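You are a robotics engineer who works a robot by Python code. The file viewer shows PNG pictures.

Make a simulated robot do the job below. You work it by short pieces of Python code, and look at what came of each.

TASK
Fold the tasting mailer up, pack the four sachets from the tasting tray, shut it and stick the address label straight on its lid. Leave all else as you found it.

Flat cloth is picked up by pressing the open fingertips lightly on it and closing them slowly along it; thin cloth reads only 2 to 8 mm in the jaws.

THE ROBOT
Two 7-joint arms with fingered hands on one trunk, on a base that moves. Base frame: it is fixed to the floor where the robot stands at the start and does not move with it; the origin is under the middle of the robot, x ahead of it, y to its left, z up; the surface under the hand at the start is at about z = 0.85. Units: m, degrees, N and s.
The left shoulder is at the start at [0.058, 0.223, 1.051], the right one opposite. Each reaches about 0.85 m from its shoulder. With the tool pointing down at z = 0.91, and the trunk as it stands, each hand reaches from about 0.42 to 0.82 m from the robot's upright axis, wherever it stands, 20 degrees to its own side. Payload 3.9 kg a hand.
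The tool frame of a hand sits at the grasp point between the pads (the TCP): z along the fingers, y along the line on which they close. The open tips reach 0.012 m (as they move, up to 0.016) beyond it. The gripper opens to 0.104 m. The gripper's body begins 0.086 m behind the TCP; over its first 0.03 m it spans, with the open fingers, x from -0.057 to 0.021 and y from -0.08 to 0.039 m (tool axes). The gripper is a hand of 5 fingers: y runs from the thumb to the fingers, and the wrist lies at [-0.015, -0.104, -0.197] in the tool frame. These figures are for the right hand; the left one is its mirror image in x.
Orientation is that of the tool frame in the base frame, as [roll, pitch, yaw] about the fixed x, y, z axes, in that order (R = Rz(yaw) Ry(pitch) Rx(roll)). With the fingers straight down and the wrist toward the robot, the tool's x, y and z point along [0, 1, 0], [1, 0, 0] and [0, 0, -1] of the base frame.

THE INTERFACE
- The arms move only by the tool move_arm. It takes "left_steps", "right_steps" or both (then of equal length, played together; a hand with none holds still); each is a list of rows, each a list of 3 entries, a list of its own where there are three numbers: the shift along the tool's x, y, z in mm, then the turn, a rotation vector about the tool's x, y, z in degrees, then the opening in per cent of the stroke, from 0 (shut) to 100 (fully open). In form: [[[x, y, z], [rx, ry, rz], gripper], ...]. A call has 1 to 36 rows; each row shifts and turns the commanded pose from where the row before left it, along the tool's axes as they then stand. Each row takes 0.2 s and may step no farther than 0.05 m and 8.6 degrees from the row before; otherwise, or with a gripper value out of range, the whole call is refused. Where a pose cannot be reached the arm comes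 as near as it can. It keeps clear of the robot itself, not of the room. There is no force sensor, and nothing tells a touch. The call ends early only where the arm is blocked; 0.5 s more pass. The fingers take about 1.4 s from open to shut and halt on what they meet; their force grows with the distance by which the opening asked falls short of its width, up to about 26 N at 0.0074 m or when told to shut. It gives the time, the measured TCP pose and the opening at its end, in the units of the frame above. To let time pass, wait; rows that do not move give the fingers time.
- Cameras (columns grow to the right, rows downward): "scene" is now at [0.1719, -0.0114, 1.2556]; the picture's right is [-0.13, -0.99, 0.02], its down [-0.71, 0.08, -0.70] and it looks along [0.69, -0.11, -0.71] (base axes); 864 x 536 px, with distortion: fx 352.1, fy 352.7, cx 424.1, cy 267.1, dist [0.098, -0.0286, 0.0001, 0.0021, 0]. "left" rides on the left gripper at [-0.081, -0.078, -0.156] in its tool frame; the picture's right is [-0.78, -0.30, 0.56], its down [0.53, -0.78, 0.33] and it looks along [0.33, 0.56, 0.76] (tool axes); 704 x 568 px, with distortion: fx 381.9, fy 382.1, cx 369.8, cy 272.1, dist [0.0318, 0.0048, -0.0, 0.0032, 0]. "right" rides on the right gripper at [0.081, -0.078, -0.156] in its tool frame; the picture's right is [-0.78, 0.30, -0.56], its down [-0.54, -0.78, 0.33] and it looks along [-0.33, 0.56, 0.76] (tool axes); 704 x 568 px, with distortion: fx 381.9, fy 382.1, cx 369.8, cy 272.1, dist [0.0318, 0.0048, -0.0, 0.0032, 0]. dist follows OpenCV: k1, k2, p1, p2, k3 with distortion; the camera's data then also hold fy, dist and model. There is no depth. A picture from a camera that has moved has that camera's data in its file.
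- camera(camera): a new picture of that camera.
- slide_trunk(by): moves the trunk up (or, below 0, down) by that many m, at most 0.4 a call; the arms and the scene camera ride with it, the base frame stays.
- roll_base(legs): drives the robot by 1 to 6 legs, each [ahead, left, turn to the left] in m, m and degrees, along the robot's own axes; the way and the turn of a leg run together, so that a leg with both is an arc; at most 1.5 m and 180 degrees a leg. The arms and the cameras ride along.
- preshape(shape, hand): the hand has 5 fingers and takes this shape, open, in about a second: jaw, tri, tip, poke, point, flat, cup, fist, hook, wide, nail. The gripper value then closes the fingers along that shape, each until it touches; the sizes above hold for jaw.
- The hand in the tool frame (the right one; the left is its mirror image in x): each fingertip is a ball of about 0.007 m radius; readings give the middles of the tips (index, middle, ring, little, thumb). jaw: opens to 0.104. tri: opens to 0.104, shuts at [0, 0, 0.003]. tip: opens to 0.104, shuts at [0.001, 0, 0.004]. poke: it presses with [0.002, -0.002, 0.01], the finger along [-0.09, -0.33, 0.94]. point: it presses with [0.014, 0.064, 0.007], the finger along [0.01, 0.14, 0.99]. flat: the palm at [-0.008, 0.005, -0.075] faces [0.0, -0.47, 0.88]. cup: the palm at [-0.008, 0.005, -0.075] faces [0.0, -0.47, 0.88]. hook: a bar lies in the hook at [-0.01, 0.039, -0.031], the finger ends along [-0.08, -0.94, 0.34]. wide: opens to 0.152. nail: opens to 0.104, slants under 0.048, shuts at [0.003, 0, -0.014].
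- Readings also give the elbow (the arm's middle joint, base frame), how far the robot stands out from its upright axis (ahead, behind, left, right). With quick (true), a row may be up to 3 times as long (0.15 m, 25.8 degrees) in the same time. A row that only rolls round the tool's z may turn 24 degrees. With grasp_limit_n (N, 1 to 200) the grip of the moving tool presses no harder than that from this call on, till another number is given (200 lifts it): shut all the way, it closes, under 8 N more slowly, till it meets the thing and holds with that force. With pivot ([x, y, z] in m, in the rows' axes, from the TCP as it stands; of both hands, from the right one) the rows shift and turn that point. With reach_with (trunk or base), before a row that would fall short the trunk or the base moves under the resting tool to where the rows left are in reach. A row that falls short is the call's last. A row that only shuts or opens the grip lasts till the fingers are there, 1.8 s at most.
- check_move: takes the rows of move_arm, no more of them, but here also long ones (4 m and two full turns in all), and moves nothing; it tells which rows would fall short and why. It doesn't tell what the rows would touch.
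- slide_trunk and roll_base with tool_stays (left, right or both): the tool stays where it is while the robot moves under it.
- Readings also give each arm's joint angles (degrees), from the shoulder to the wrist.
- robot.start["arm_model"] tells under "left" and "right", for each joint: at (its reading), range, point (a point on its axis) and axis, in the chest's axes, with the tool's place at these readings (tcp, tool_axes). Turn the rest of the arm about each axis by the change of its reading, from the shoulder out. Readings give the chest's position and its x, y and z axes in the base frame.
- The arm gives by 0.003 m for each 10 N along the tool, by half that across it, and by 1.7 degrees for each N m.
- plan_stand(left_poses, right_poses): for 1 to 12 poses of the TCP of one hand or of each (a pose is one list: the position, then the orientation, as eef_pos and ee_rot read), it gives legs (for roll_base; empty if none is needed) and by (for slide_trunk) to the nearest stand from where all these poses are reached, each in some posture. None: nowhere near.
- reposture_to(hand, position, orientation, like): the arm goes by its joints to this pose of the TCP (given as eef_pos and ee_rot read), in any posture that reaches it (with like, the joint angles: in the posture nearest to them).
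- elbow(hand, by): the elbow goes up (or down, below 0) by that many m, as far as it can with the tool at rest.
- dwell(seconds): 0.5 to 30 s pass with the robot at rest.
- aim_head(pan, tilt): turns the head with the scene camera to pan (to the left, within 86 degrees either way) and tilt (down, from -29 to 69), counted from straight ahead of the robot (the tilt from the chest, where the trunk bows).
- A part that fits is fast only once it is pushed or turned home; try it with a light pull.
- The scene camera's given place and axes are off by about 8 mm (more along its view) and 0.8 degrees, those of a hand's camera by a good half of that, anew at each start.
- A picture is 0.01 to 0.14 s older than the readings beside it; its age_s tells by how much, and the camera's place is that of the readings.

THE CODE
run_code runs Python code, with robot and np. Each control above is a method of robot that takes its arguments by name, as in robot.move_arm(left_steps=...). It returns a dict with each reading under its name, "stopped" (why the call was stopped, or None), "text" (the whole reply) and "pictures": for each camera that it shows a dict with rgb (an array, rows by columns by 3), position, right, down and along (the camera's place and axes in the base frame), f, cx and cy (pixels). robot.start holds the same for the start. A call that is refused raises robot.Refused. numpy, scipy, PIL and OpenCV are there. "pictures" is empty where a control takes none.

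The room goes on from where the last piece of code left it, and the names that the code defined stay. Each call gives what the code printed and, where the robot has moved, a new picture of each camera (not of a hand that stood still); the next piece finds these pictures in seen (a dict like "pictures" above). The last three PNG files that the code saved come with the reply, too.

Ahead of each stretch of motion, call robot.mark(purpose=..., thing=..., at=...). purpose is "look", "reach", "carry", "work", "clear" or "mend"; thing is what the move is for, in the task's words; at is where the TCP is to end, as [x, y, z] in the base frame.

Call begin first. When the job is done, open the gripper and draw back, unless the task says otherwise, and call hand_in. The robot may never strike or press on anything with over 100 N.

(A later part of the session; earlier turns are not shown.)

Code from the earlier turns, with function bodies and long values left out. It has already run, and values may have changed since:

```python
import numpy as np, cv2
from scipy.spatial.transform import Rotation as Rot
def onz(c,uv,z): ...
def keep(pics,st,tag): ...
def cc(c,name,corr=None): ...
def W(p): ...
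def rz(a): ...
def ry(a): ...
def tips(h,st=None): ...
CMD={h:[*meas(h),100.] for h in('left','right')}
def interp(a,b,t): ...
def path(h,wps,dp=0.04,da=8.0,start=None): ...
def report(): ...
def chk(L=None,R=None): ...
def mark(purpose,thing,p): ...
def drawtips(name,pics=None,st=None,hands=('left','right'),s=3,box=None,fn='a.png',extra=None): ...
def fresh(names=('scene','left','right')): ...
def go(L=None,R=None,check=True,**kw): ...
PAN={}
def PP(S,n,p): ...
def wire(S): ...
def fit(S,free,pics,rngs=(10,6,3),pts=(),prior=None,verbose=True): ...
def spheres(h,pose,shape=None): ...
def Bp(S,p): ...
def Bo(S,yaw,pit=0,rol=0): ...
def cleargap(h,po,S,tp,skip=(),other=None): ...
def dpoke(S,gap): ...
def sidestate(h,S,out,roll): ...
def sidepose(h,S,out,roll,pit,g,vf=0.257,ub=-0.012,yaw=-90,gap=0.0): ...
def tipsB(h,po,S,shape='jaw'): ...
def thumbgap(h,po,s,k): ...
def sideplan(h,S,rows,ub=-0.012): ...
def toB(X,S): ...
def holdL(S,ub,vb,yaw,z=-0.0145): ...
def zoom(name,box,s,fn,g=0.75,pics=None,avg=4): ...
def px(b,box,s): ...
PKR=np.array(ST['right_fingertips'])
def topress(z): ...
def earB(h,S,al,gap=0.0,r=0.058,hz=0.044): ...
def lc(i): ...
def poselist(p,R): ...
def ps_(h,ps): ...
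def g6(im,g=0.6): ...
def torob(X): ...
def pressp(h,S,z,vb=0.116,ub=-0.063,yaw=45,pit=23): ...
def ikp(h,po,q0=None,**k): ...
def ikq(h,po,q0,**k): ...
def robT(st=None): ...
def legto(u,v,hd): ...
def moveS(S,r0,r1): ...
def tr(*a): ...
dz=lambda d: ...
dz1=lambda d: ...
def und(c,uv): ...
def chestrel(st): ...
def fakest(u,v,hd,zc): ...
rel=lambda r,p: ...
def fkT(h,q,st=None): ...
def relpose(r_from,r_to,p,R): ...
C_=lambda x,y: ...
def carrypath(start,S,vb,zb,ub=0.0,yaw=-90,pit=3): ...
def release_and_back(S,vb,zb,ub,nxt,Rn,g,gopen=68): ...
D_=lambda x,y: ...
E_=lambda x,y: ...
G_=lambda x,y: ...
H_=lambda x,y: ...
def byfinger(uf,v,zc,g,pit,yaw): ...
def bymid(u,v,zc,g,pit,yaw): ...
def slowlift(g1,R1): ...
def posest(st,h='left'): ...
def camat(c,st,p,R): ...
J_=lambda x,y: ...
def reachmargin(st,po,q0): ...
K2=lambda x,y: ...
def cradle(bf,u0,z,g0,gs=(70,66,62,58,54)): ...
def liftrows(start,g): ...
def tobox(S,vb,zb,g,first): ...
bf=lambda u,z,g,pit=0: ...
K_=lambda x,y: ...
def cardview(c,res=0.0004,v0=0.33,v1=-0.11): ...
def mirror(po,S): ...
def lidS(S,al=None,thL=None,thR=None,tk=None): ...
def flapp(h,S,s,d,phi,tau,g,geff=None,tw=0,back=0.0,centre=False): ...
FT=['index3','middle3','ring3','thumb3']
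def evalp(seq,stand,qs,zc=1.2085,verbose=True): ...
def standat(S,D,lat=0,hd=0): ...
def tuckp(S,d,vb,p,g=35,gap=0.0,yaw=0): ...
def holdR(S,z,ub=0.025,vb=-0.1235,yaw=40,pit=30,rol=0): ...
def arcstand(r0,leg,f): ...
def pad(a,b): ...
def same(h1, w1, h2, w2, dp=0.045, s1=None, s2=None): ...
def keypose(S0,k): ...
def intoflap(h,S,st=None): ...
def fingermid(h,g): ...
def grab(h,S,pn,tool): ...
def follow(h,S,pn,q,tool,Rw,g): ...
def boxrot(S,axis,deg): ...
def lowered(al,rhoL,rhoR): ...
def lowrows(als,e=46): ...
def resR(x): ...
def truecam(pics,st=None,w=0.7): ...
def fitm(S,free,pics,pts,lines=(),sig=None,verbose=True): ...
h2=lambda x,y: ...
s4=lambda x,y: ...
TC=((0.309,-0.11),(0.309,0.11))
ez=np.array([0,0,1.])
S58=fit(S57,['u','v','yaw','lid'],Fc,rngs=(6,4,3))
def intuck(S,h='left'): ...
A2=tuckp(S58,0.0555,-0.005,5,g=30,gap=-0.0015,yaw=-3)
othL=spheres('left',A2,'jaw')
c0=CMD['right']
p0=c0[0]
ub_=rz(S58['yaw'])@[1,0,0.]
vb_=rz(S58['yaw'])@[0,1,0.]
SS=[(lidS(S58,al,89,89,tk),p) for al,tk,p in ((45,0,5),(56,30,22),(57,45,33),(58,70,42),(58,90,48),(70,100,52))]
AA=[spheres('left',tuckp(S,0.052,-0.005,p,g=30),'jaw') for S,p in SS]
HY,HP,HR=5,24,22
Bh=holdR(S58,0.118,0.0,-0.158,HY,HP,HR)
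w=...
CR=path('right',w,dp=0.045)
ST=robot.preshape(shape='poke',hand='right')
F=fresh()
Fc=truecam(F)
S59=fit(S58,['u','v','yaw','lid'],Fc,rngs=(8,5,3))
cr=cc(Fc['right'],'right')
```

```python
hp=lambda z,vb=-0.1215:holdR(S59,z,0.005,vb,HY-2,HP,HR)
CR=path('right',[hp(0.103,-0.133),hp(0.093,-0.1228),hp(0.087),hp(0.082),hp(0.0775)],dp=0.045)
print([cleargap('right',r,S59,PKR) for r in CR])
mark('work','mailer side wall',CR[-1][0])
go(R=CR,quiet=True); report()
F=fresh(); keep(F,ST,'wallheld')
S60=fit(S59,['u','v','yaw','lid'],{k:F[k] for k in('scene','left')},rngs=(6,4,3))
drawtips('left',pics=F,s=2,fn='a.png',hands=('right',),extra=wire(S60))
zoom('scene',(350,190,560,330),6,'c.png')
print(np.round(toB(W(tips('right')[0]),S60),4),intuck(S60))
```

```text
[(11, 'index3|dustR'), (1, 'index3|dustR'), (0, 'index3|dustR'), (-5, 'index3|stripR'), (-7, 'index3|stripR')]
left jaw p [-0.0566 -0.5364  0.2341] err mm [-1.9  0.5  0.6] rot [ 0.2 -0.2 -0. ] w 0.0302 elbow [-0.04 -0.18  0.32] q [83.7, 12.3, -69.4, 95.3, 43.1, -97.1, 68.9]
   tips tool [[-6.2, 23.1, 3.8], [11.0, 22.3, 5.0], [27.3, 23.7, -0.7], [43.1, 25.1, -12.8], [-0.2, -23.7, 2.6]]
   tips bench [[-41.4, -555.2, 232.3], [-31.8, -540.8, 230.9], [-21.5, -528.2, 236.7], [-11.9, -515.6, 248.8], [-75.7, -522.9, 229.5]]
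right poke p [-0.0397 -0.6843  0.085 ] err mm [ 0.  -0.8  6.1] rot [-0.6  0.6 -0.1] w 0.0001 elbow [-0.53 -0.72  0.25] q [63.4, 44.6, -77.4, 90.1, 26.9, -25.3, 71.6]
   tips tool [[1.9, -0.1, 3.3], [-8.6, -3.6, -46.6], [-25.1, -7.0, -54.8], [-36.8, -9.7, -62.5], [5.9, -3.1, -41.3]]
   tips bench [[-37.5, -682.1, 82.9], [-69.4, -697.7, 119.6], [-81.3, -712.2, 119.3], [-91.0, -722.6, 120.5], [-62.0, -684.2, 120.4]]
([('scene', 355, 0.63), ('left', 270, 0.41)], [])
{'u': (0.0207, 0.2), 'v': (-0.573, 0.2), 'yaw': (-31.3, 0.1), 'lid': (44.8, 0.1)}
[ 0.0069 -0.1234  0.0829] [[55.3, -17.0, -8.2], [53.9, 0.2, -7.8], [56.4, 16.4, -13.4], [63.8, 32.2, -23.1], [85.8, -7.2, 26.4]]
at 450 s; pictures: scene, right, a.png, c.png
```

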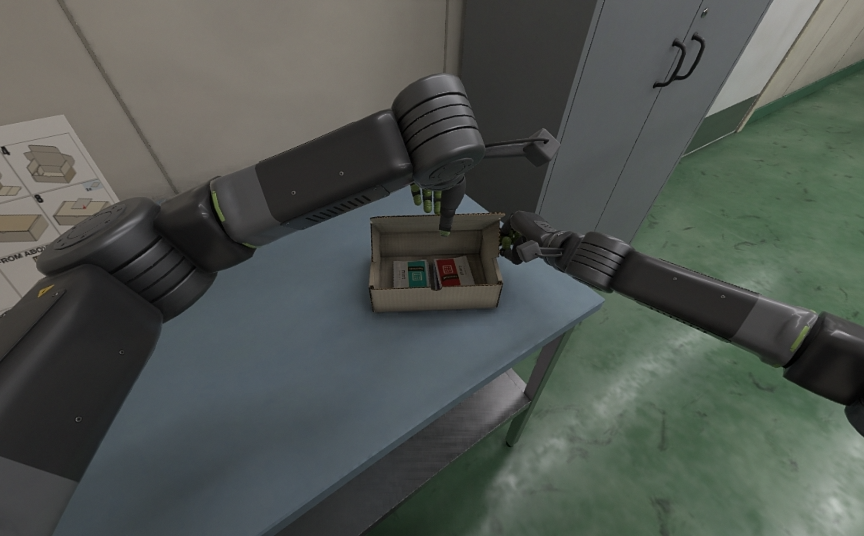

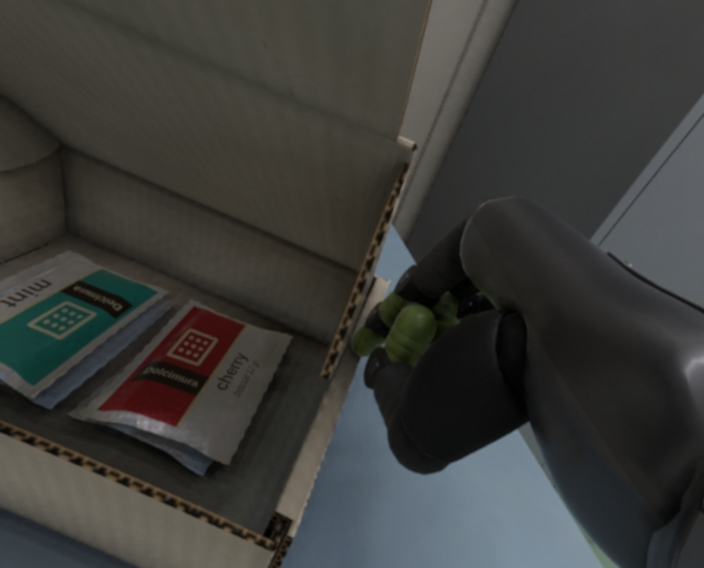

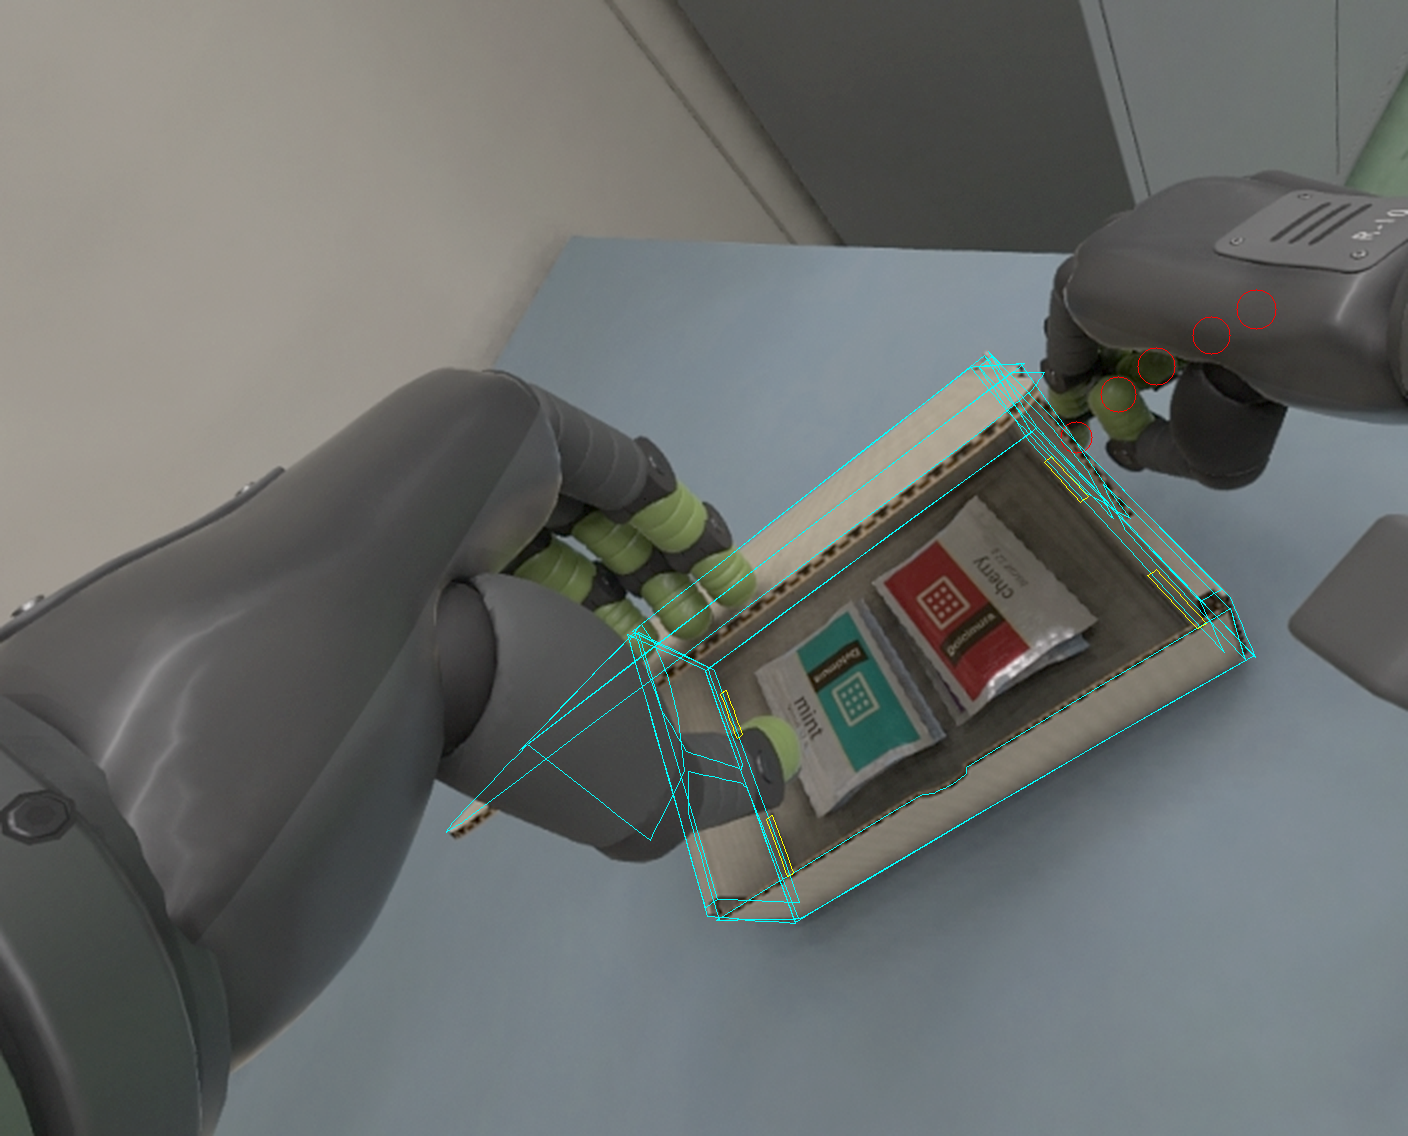

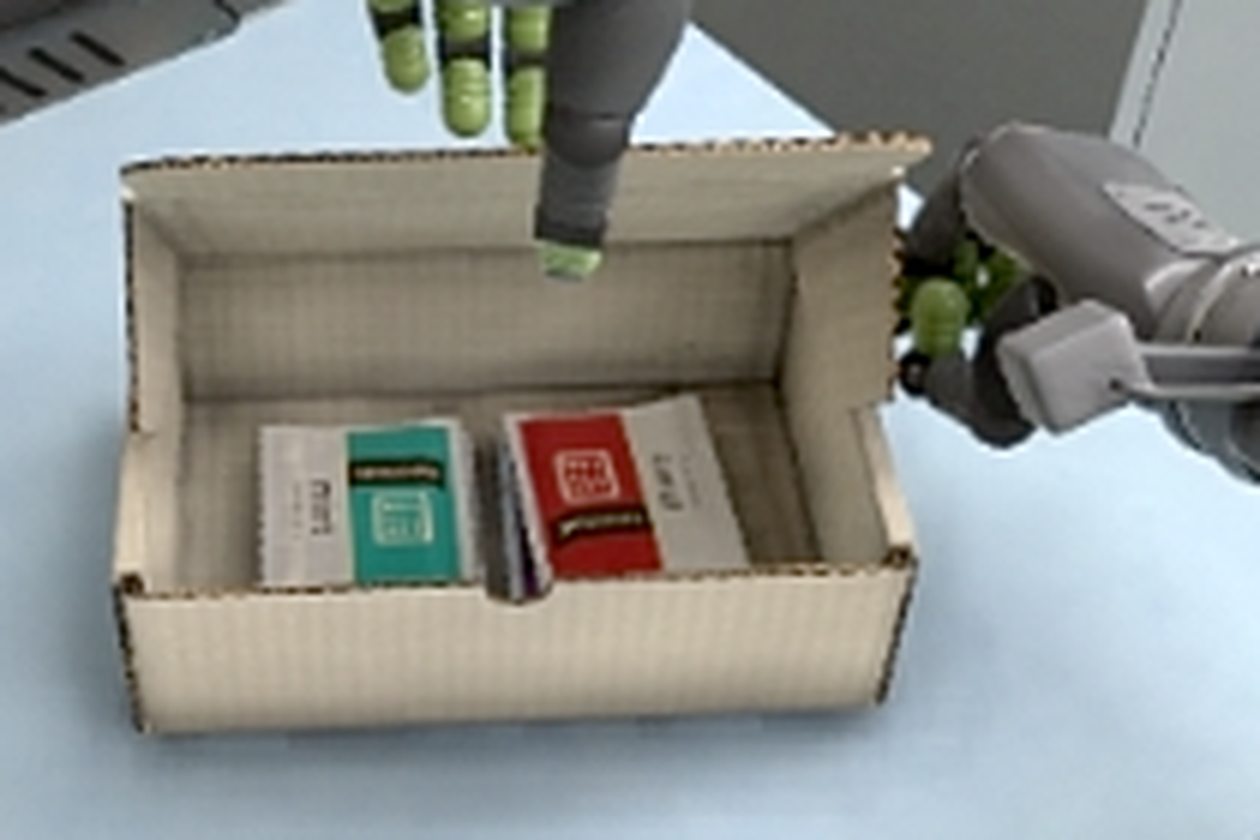

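```python
S60=dict(S60,u=0.021,v=-0.5737,yaw=-31.3)
tA=fingermid('left',30); qA=grab('left',S60,'tuck',tA); print(qA-[0.309,0,0])
g0=S60['lid']+S60['back']-90-5
def tuckrow(S0,qA,gam0,al,tk,p,yaw):
    S=lidS(S0,al,None,None,tk); q=qA-[0.007*np.radians(al+tk-p-gam0),0,0]
    return follow('left',S,'tuck',q,tA,Bo(S,yaw,p),30)
K=[(47.5,4,7,-4),(50,8,9,-3.5),(52.5,13,12,-3),(54.3,19,15,-2),(55.5,27,19,-1),(56.3,36,24,0),(57,45,29,0)]
CL=[tuckrow(S60,qA,g0,*k) for k in K]
oth=spheres('right',CMD['right'],PKR)
print([cleargap('left',r,lidS(S60,k[0],None,None,k[1]),'jaw',skip=[(f,'tuck') for f in FT[:3]],other=oth) for r,k in zip(CL,K)])
mark('work','mailer tuck flap',tuckrow(S60,qA,g0,68,100,50,0)[0])
go(L=CL,quiet=True); report()
F=fresh(); keep(F,ST,'tuck45')
S61=fit(lidS(S60,57,None,None,45),['lid','tuck'],{k:F[k] for k in('scene','left','right')},rngs=(14,8,4,3))
drawtips('left',pics=F,s=2,fn='a.png',hands=(),extra=wire(S61))
drawtips('right',pics=F,s=2,fn='b.png',hands=('left',),extra=wire(S61))
drawtips('scene',pics=F,s=4,box=(300,120,570,350),fn='c.png',extra=wire(S61))
print(intuck(S61))
```

```text
[ 0.05385151 -0.00729344 -0.00877944]
[(14, 'index2|tuck'), (14, 'index2|tuck'), (14, 'middle2|tuck'), (14, 'middle2|tuck'), (13, 'middle2|tuck'), (13, 'middle2|tuck'), (12, 'middle2|tuck')]
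left jaw p [-0.0908 -0.5171  0.1545] err mm [-2.4  1.6  2.1] rot [0.1 0.1 0.2] w 0.0291 elbow [-0.05 -0.17  0.27] q [74.5, 13.8, -89.1, 113.2, 7.7, -102.0, 91.4]
   tips tool [[-6.6, 21.8, 5.3], [11.0, 22.3, 5.0], [27.3, 23.7, -0.7], [43.1, 25.1, -12.8], [-0.2, -23.7, 2.6]]
   tips bench [[-75.8, -534.0, 160.4], [-66.3, -519.1, 160.9], [-59.2, -504.4, 166.7], [-54.9, -488.6, 178.0], [-107.5, -507.1, 140.8]]
right poke p [-0.0397 -0.6842  0.0848] err mm [ 0.  -0.7  5.9] rot [-0.6  0.6 -0.1] w 0.0001 elbow [-0.53 -0.72  0.25] q [63.6, 44.7, -77.4, 90.3, 27.0, -25.6, 71.6]
   tips tool [[2.1, 2.3, 3.2], [-8.6, -3.6, -46.6], [-25.1, -7.0, -54.8], [-36.8, -9.7, -62.5], [5.9, -3.1, -41.3]]
   tips bench [[-35.6, -682.8, 83.8], [-69.5, -697.6, 119.4], [-81.3, -712.1, 119.1], [-91.0, -722.5, 120.3], [-62.0, -684.1, 120.2]]
([('scene', 190, 0.36), ('left', 91, 0.55), ('right', 44, 0.39)], [])
{'lid': (51.0, 0.1), 'tuck': (77.9, 4.3)}
[[58.1, -16.3, -28.3], [57.5, 1.3, -28.5], [55.1, 17.6, -33.9], [51.5, 33.3, -45.6], [102.4, -9.8, -38.8]]
at 452 s; pictures: scene, left, a.png, b.png, c.png
```

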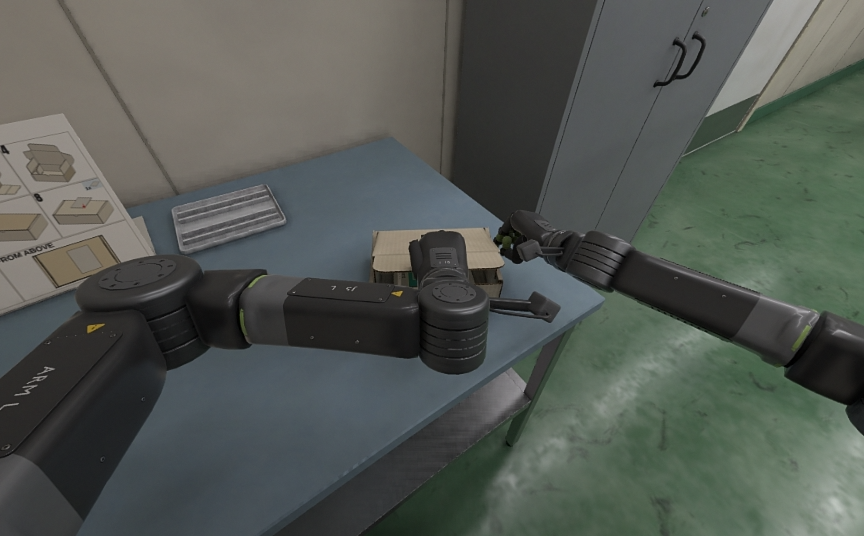

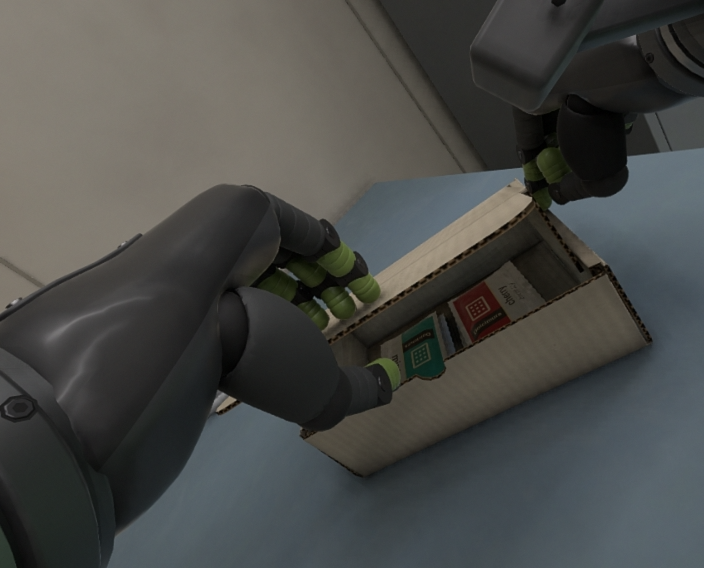

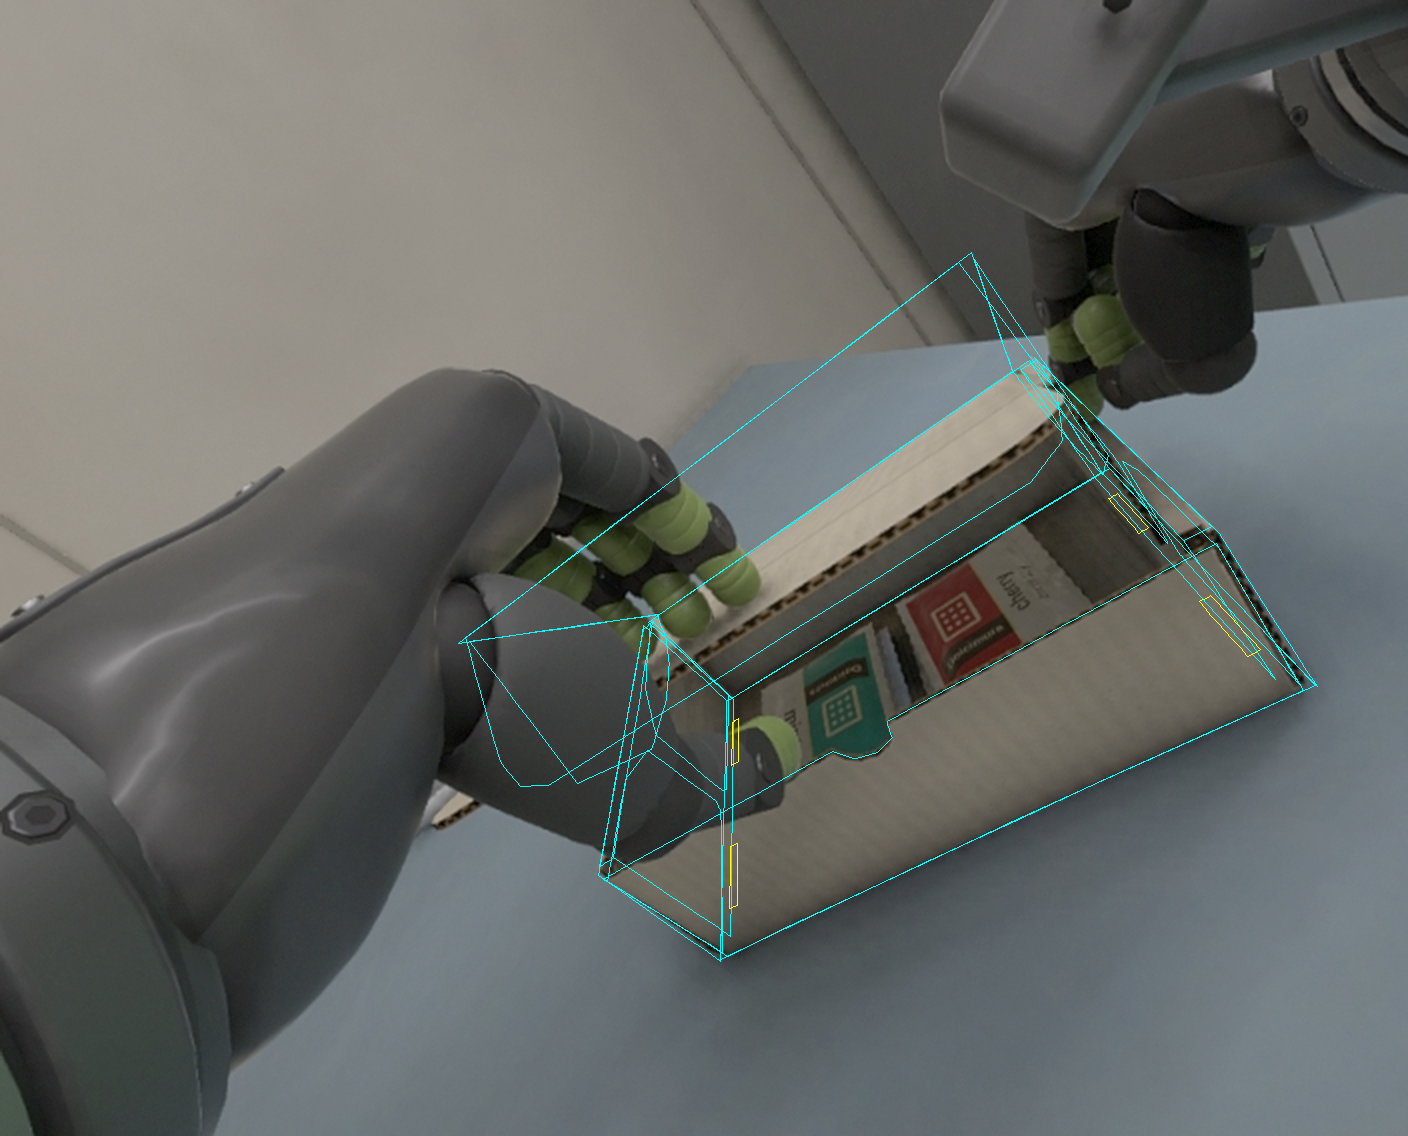

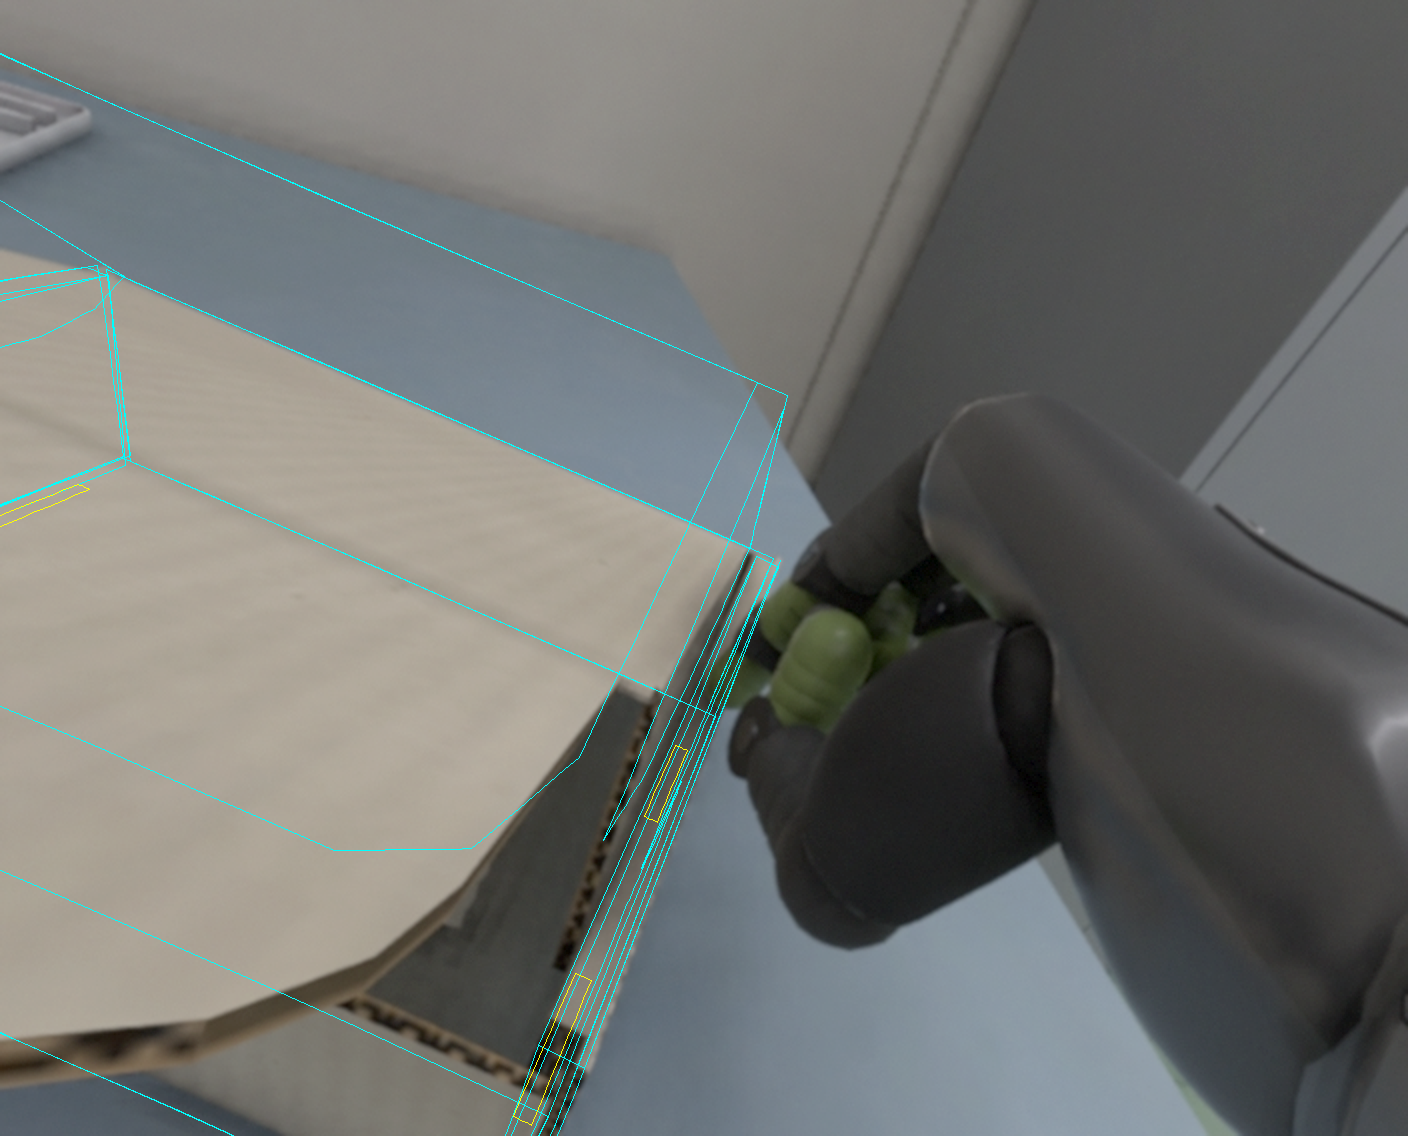

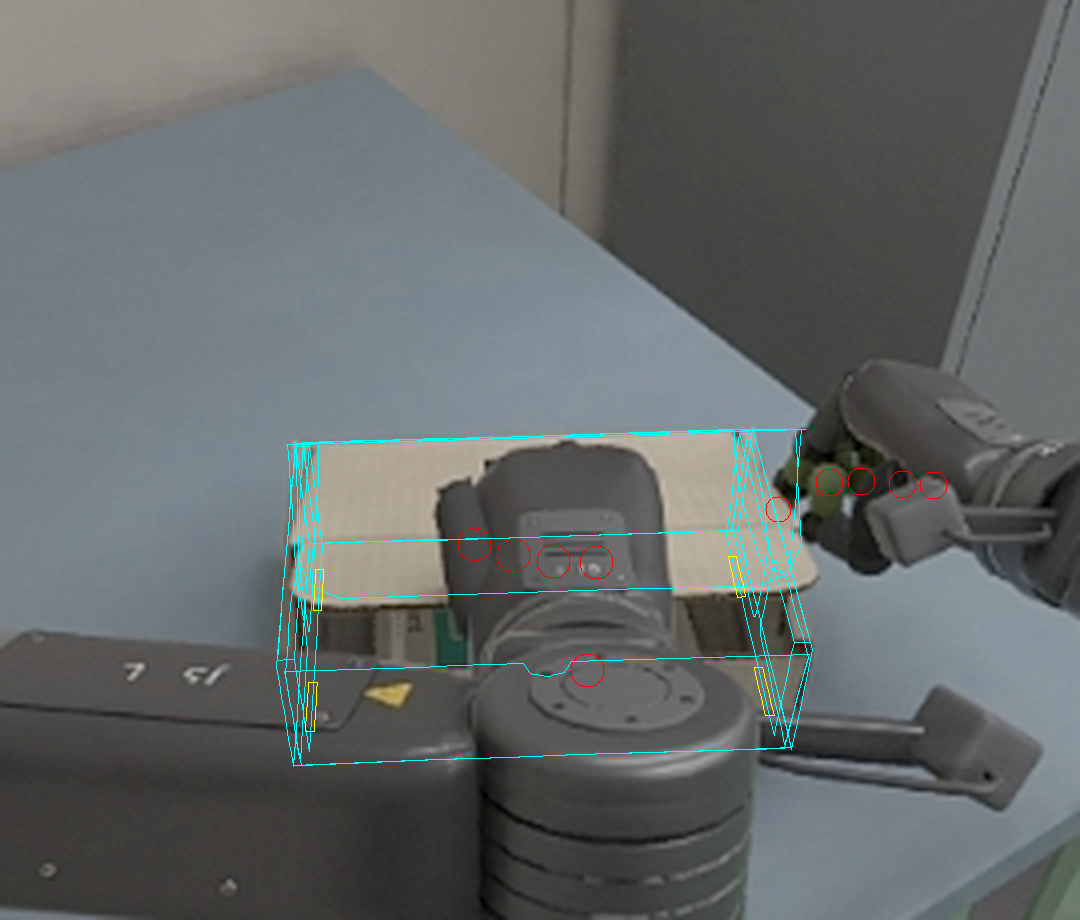

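```python
TTm=((0.376,-0.1,-0.0014),(0.376,0.1,-0.0014))
pts=[('right','lid',(0.309,-0.112,-0.002),h2(655,690)),('right','tuck',(0.309,-0.1078,-0.002),h2(620,680)),('right','dustR',(0.28,-0.1786,-0.0014),h2(562,968))]
lines=[('right','tuck',*TTm,h2(5,1063)),('right','tuck',*TTm,h2(150,1045)),('left','tuck',*TTm,h2(700,655)),('left','tuck',*TTm,h2(1000,462)),('scene','tuck',*TC,s4(400,538)),('scene','tuck',*TC,s4(720,528)),('scene','tuck',*TTm,s4(400,605)),('scene','tuck',*TTm,s4(740,596))]
S61=fitm(lidS(S60,68,None,None,5),['lid','tuck','u','v','yaw'],F,pts,lines,sig=dict(u=1,v=1,yaw=0.3))
print(intuck(S61),grab('left',S61,'tuck',tA)-[0.309,0,0])
drawtips('left',pics=F,s=2,fn='a.png',hands=(),extra=wire(S61))
drawtips('right',pics=F,s=2,fn='b.png',hands=('left',),extra=wire(S61))
```

```text
[-0.3, 0.3, 2.7, -1.0, -1.7, -0.4, -3.9, 32.9, -0.2, -1.3, 1.0, 0.6, -0.8, -1.7]
{'lid': (68.3, 0.3), 'tuck': (0.2, 0.7), 'u': (0.0248, 0.8), 'v': (-0.5744, 0.7), 'yaw': (-30.9, 0.3)}
[[49.6, -16.9, -8.0], [49.4, 0.7, -8.7], [52.7, 17.0, -13.5], [61.1, 32.8, -22.4], [80.6, -10.1, 25.3]] [ 0.04666368 -0.00789443 -0.00874374]
at 452 s; pictures: a.png, b.png
```

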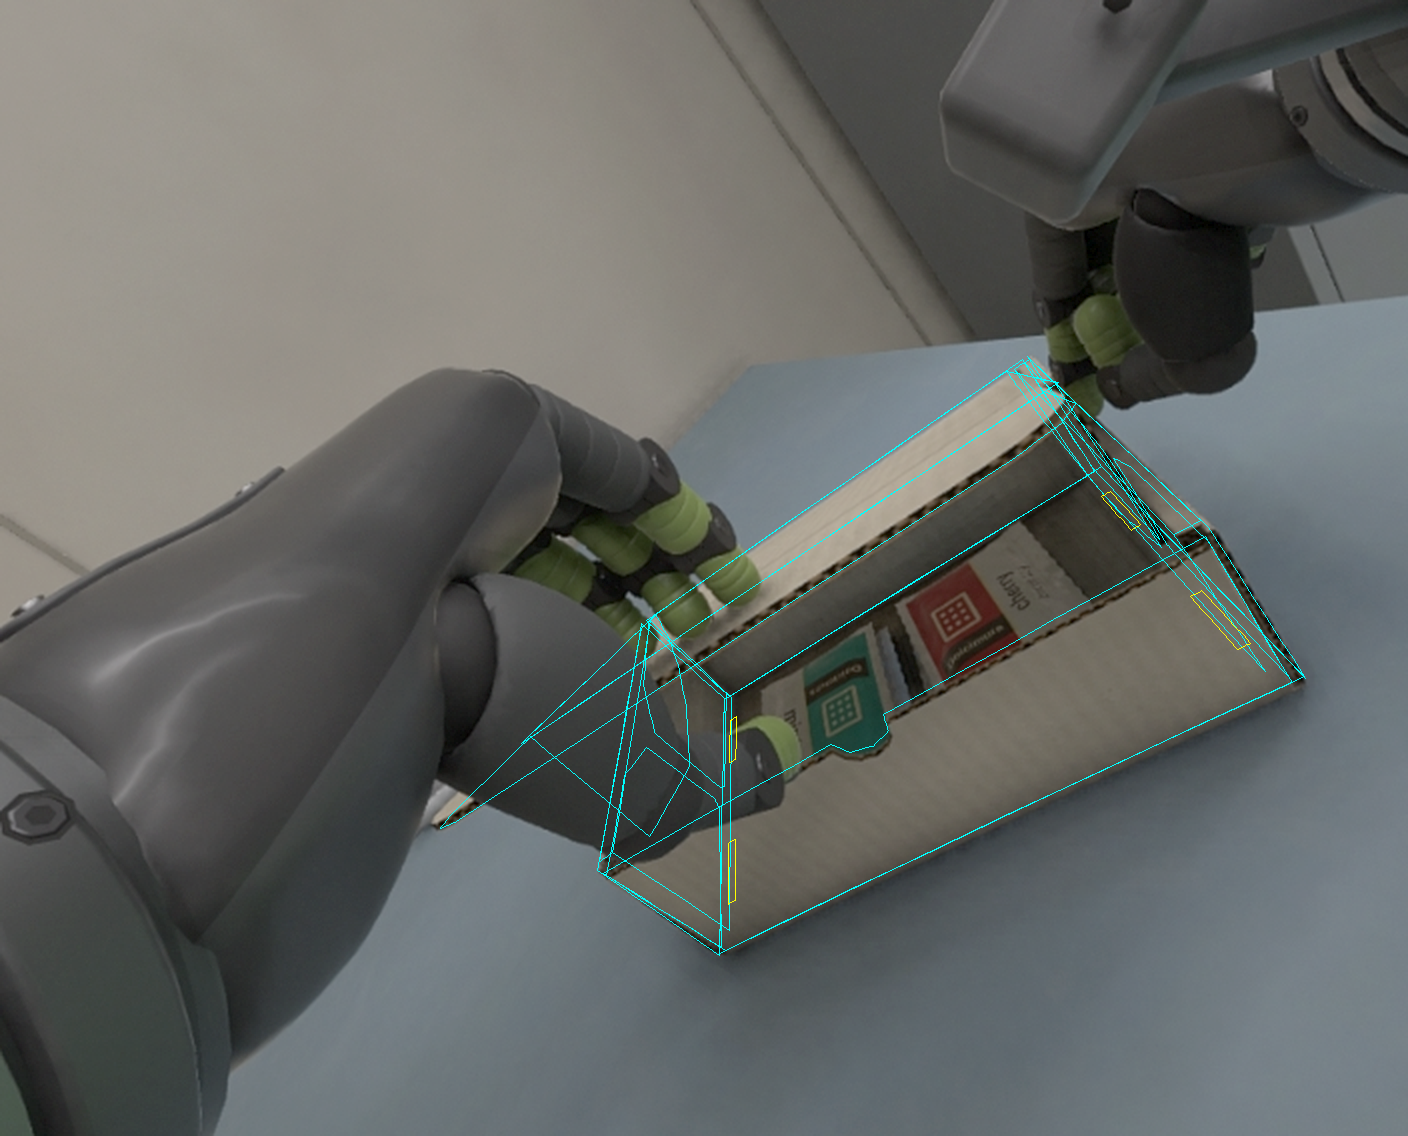

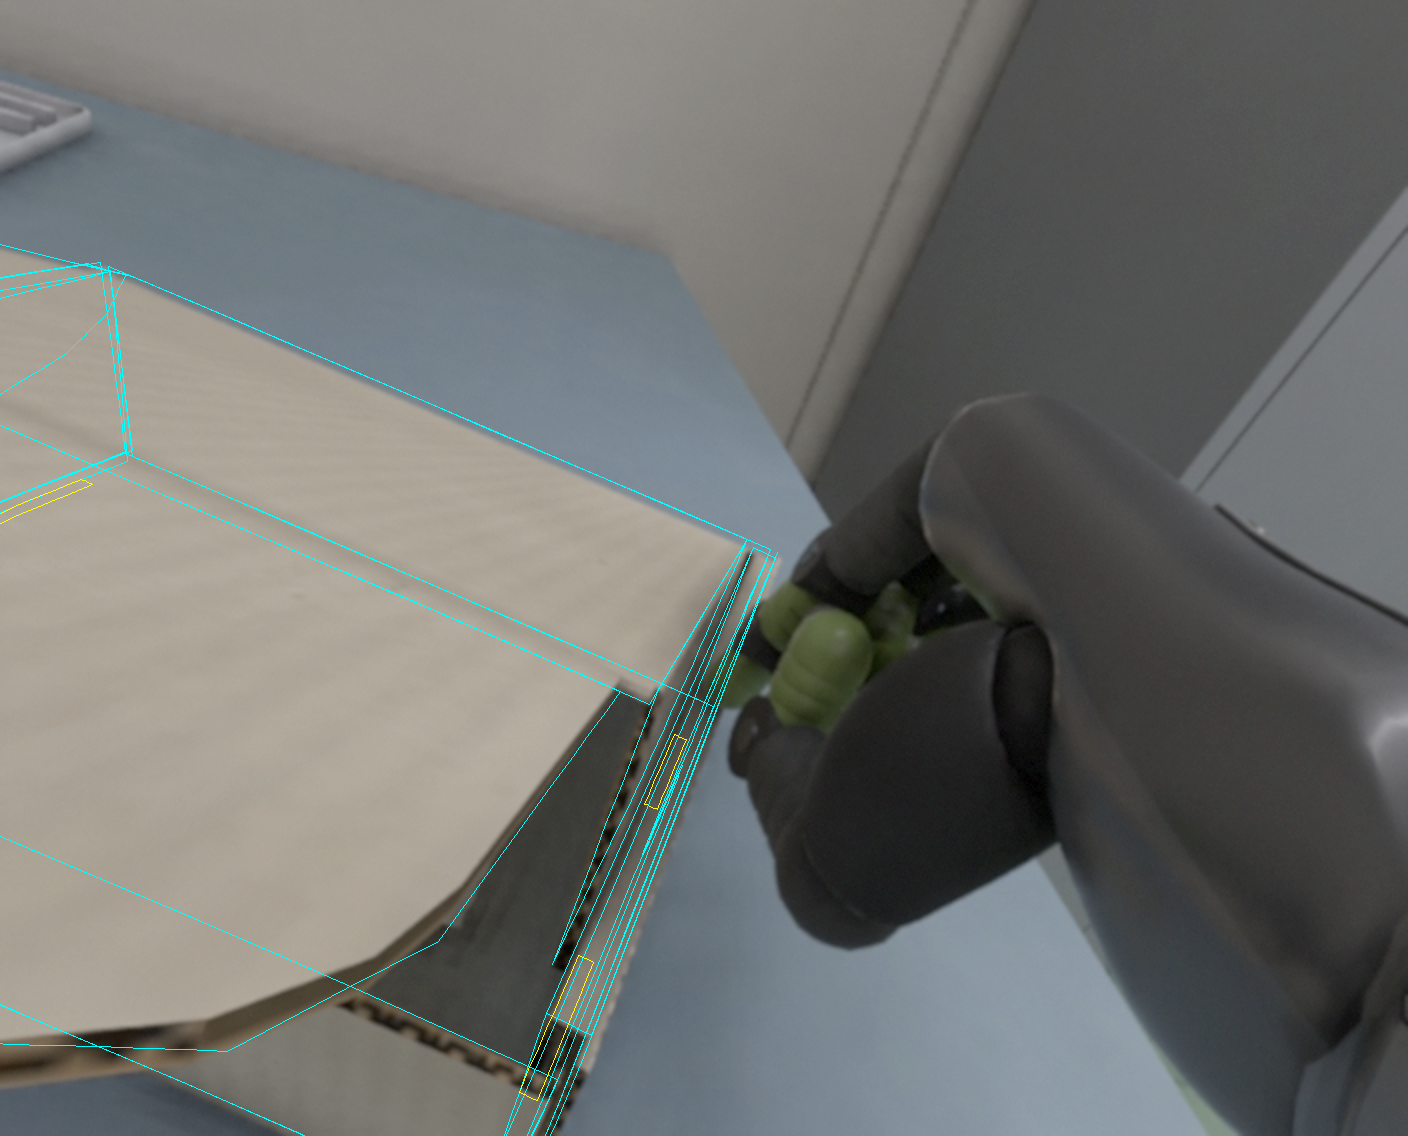

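```python
S61=dict(S61,u=0.0225,v=-0.574,yaw=-31.1,tuck=0.0); S61=lidS(S61,68.6)
print(grab('left',S61,'tuck',tA)-[0.309,0,0])
tP=np.array([0.001,-0.0016,0.003])
def pinchT(S0,al,tk,p,d,vb,g,dn=0.0):
    S=lidS(S0,al,None,None,tk); return follow('left',S,'tuck',np.array([0.309+d,vb,-0.0004+dn]),tP,Bo(S,0,p),g)
def fingT(S0,al,tk,p,d,vb,g,n=-0.0088):
    S=lidS(S0,al,None,None,tk); return follow('left',S,'tuck',np.array([0.309+d,vb,n]),fingermid('left',g),Bo(S,0,p),g)
K1=[(fingT(S61,67,0,36.5,0.0495,-0.009,30),67),(fingT(S61,65,0,44,0.0505,-0.012,30),65),(fingT(S61,61,0,50,0.0515,-0.018,30),61),(fingT(S61,54,0,50,0.052,-0.03,30),54),(fingT(S61,47,0,48,0.0525,-0.04,30),47),(pinchT(S61,45,0,46,0.052,-0.045,26),45),(pinchT(S61,45,0,46,0.052,-0.045,0),45)]
K2=[(pinchT(S61,al,tk,p,0.052,-0.045,0),al,tk) for al,tk,p in [(44.5,2,53,),(44,5,60),(43.5,9,67),(43,13,74),(43,17,81),(43,30,83),(43,42,84),(43,55,85),(43,68,85)]]
oth=spheres('right',CMD['right'],PKR); q=np.array(ST['left_joint angles'])
for r,al,*tk in K1+K2:
    S=lidS(S61,al,None,None,tk[0] if tk else 0); q,e,el,wr,m=ikq('left',r,q); X,r_,n=spheres('left',r,'jaw')
    print(al,tk,np.round(toB(W(r[0]),S),3),cleargap('left',[r[0],r[1],max(r[2],2.7)],S,'jaw',skip=[(f,'tuck') for f in FT],other=oth),np.round(q),round(m),'low',round((X[:,2]-r_).min(),3),np.round(toB(W(el),S),2))
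chk(L=[k[0] for k in K1+K2])
```

```text
[ 0.04461176 -0.00746083 -0.01045065]
67 [] [-0.125 -0.012  0.155] (9, 'little3|tuck') [  71.   13.  -91.  113.   -4. -103.   91.] 12 low 0.131 [-0.28  0.3   0.24]
65 [] [-0.121 -0.015  0.159] (7, 'little3|tuck') [  62.   13.  -87.  112.  -20. -101.   84.] 14 low 0.133 [-0.3  0.3  0.2]
61 [] [-0.114 -0.021  0.17 ] (4, 'little3|tuck') [ 55.  11. -82. 110. -32. -96.  79.] 19 low 0.143 [-0.32  0.29  0.17]
54 [] [-0.1   -0.033  0.191] (2, 'little3|tuck') [ 48.   6. -70. 108. -36. -90.  68.] 25 low 0.164 [-0.34  0.27  0.14]
47 [] [-0.084 -0.043  0.211] (1, 'little3|tuck') [ 47.   2. -63. 105. -35. -87.  61.] 25 low 0.184 [-0.34  0.24  0.13]
45 [] [-0.067 -0.046  0.227] (12, 'thumb2|tuck') [ 49.  -0. -60. 102. -31. -86.  59.] 23 low 0.202 [-0.34  0.23  0.15]
45 [] [-0.067 -0.046  0.227] (3, 'little3|tuck') [ 49.  -0. -60. 102. -31. -86.  59.] 23 low 0.212 [-0.34  0.23  0.15]
44.5 [2] [-0.067 -0.046  0.227] (2, 'little3|tuck') [ 48.   1. -63. 102. -39. -83.  63.] 24 low 0.204 [-0.34  0.24  0.14]
44 [5] [-0.068 -0.046  0.226] (1, 'little3|tuck') [ 45.   2. -65. 101. -48. -79.  68.] 25 low 0.176 [-0.35  0.25  0.13]
43.5 [9] [-0.07  -0.046  0.224] (0, 'little3|tuck') [ 44.   4. -67.  99. -57. -76.  74.] 27 low 0.148 [-0.36  0.25  0.12]
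43 [13] [-0.071 -0.046  0.222] (-1, 'little3|tuck') [ 43.   4. -70.  95. -67. -75.  80.] 27 low 0.119 [-0.36  0.26  0.12]
43 [17] [-0.073 -0.046  0.219] (-2, 'little3|tuck') [ 41.   4. -71.  91. -77. -74.  88.] 27 low 0.089 [-0.37  0.26  0.11]
43 [30] [-0.078 -0.046  0.208] (1, 'little3|tuck') [ 37.   3. -68.  89. -84. -71.  90.] 26 low 0.071 [-0.39  0.25  0.1 ]
43 [42] [-0.08  -0.046  0.197] (4, 'little3|tuck') [ 35.   3. -68.  87. -87. -70.  93.] 26 low 0.057 [-0.39  0.25  0.09]
43 [55] [-0.08  -0.046  0.186] (1, 'thumb2|tuck') [ 35.   3. -69.  85. -90. -71.  96.] 26 low 0.041 [-0.4   0.25  0.09]
43 [68] [-0.077 -0.046  0.174] (0, 'thumb2|tuck') [ 35.   3. -69.  83. -90. -71.  98.] 26 low 0.03 [-0.4   0.25  0.09]
every row is in reach
left fingertips at the last pose, as now bent (base frame): [[0.278, -0.522, 1.047], [0.292, -0.51, 1.047], [0.302, -0.497, 1.048], [0.307, -0.478, 1.051], [0.28, -0.513, 1.002]]
at 452 s; pictures: scene
```

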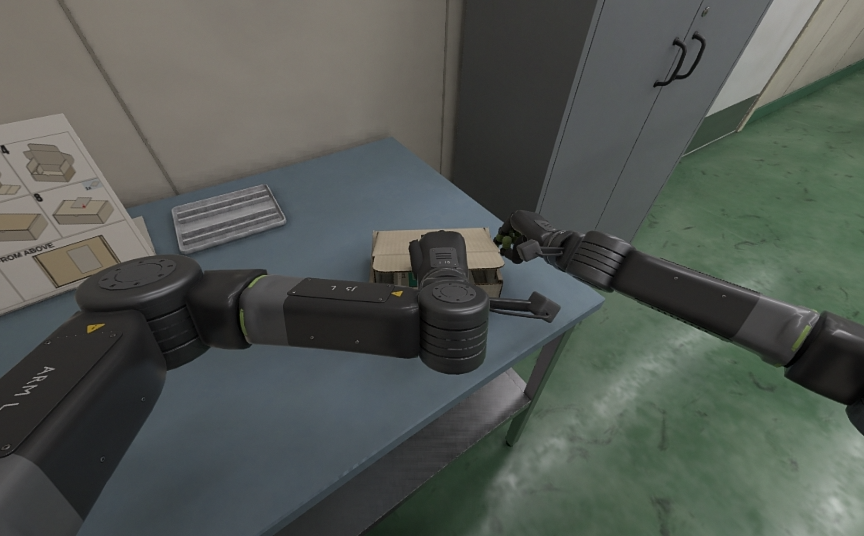

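```python
mark('mend','mailer tuck flap',K1[-1][0][0])
BRp=hp(0.0755)
go(L=[k[0] for k in K1[:-1]],R=[BRp],quiet=True)
F0=fresh(); drawtips('left',pics=F0,s=2,fn='c.png',hands=(),extra=wire(lidS(S61,45)))
go(L=[K1[-1][0]],quiet=True,grasp_limit_n=200); report()
F=fresh(); keep(F,ST,'tuckpinch')
S62=lidS(S61,45)
drawtips('left',pics=F,s=2,fn='a.png',hands=(),extra=wire(S62))
drawtips('right',pics=F,s=2,fn='b.png',hands=('left',),extra=wire(S62))
print(intuck(S62))
```

```text
left jaw p [-0.0604 -0.5785  0.2269] err mm [-1.7  0.3 -0.2] rot [ 0.4 -0.1  0.1] w 0.0003 elbow [-0.06 -0.21  0.3 ] q [80.7, 7.6, -91.4, 102.9, -3.4, -98.1, 91.5]
   tips tool [[-5.5, 3.8, 3.4], [11.7, 4.1, 3.9], [28.5, 4.4, -0.6], [42.8, 4.1, -10.4], [0.5, -8.9, 3.1]]
   tips bench [[-58.9, -585.8, 227.2], [-49.5, -571.4, 227.1], [-43.3, -555.5, 230.5], [-42.1, -539.5, 237.1], [-63.6, -576.0, 218.4]]
right poke p [-0.0377 -0.6859  0.0864] err mm [ 2.  -2.4  9.5] rot [-0.8  0.7 -0.1] w 0.0001 elbow [-0.53 -0.72  0.25] q [63.5, 44.5, -77.2, 89.9, 26.8, -25.3, 71.6]
   tips tool [[3.2, -4.7, 0.9], [-8.6, -3.6, -46.6], [-25.1, -7.0, -54.8], [-36.8, -9.7, -62.5], [5.9, -3.1, -41.3]]
   tips bench [[-40.0, -680.9, 84.8], [-67.6, -699.3, 120.9], [-79.5, -713.7, 120.5], [-89.1, -724.2, 121.7], [-60.1, -685.8, 121.7]]
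[[52.6, -52.2, -4.5], [52.1, -35.0, -4.8], [56.6, -18.1, -5.1], [66.3, -3.8, -4.7], [52.8, -46.1, 8.2]]
at 456 s; pictures: scene, left, c.png, a.png, b.png
```

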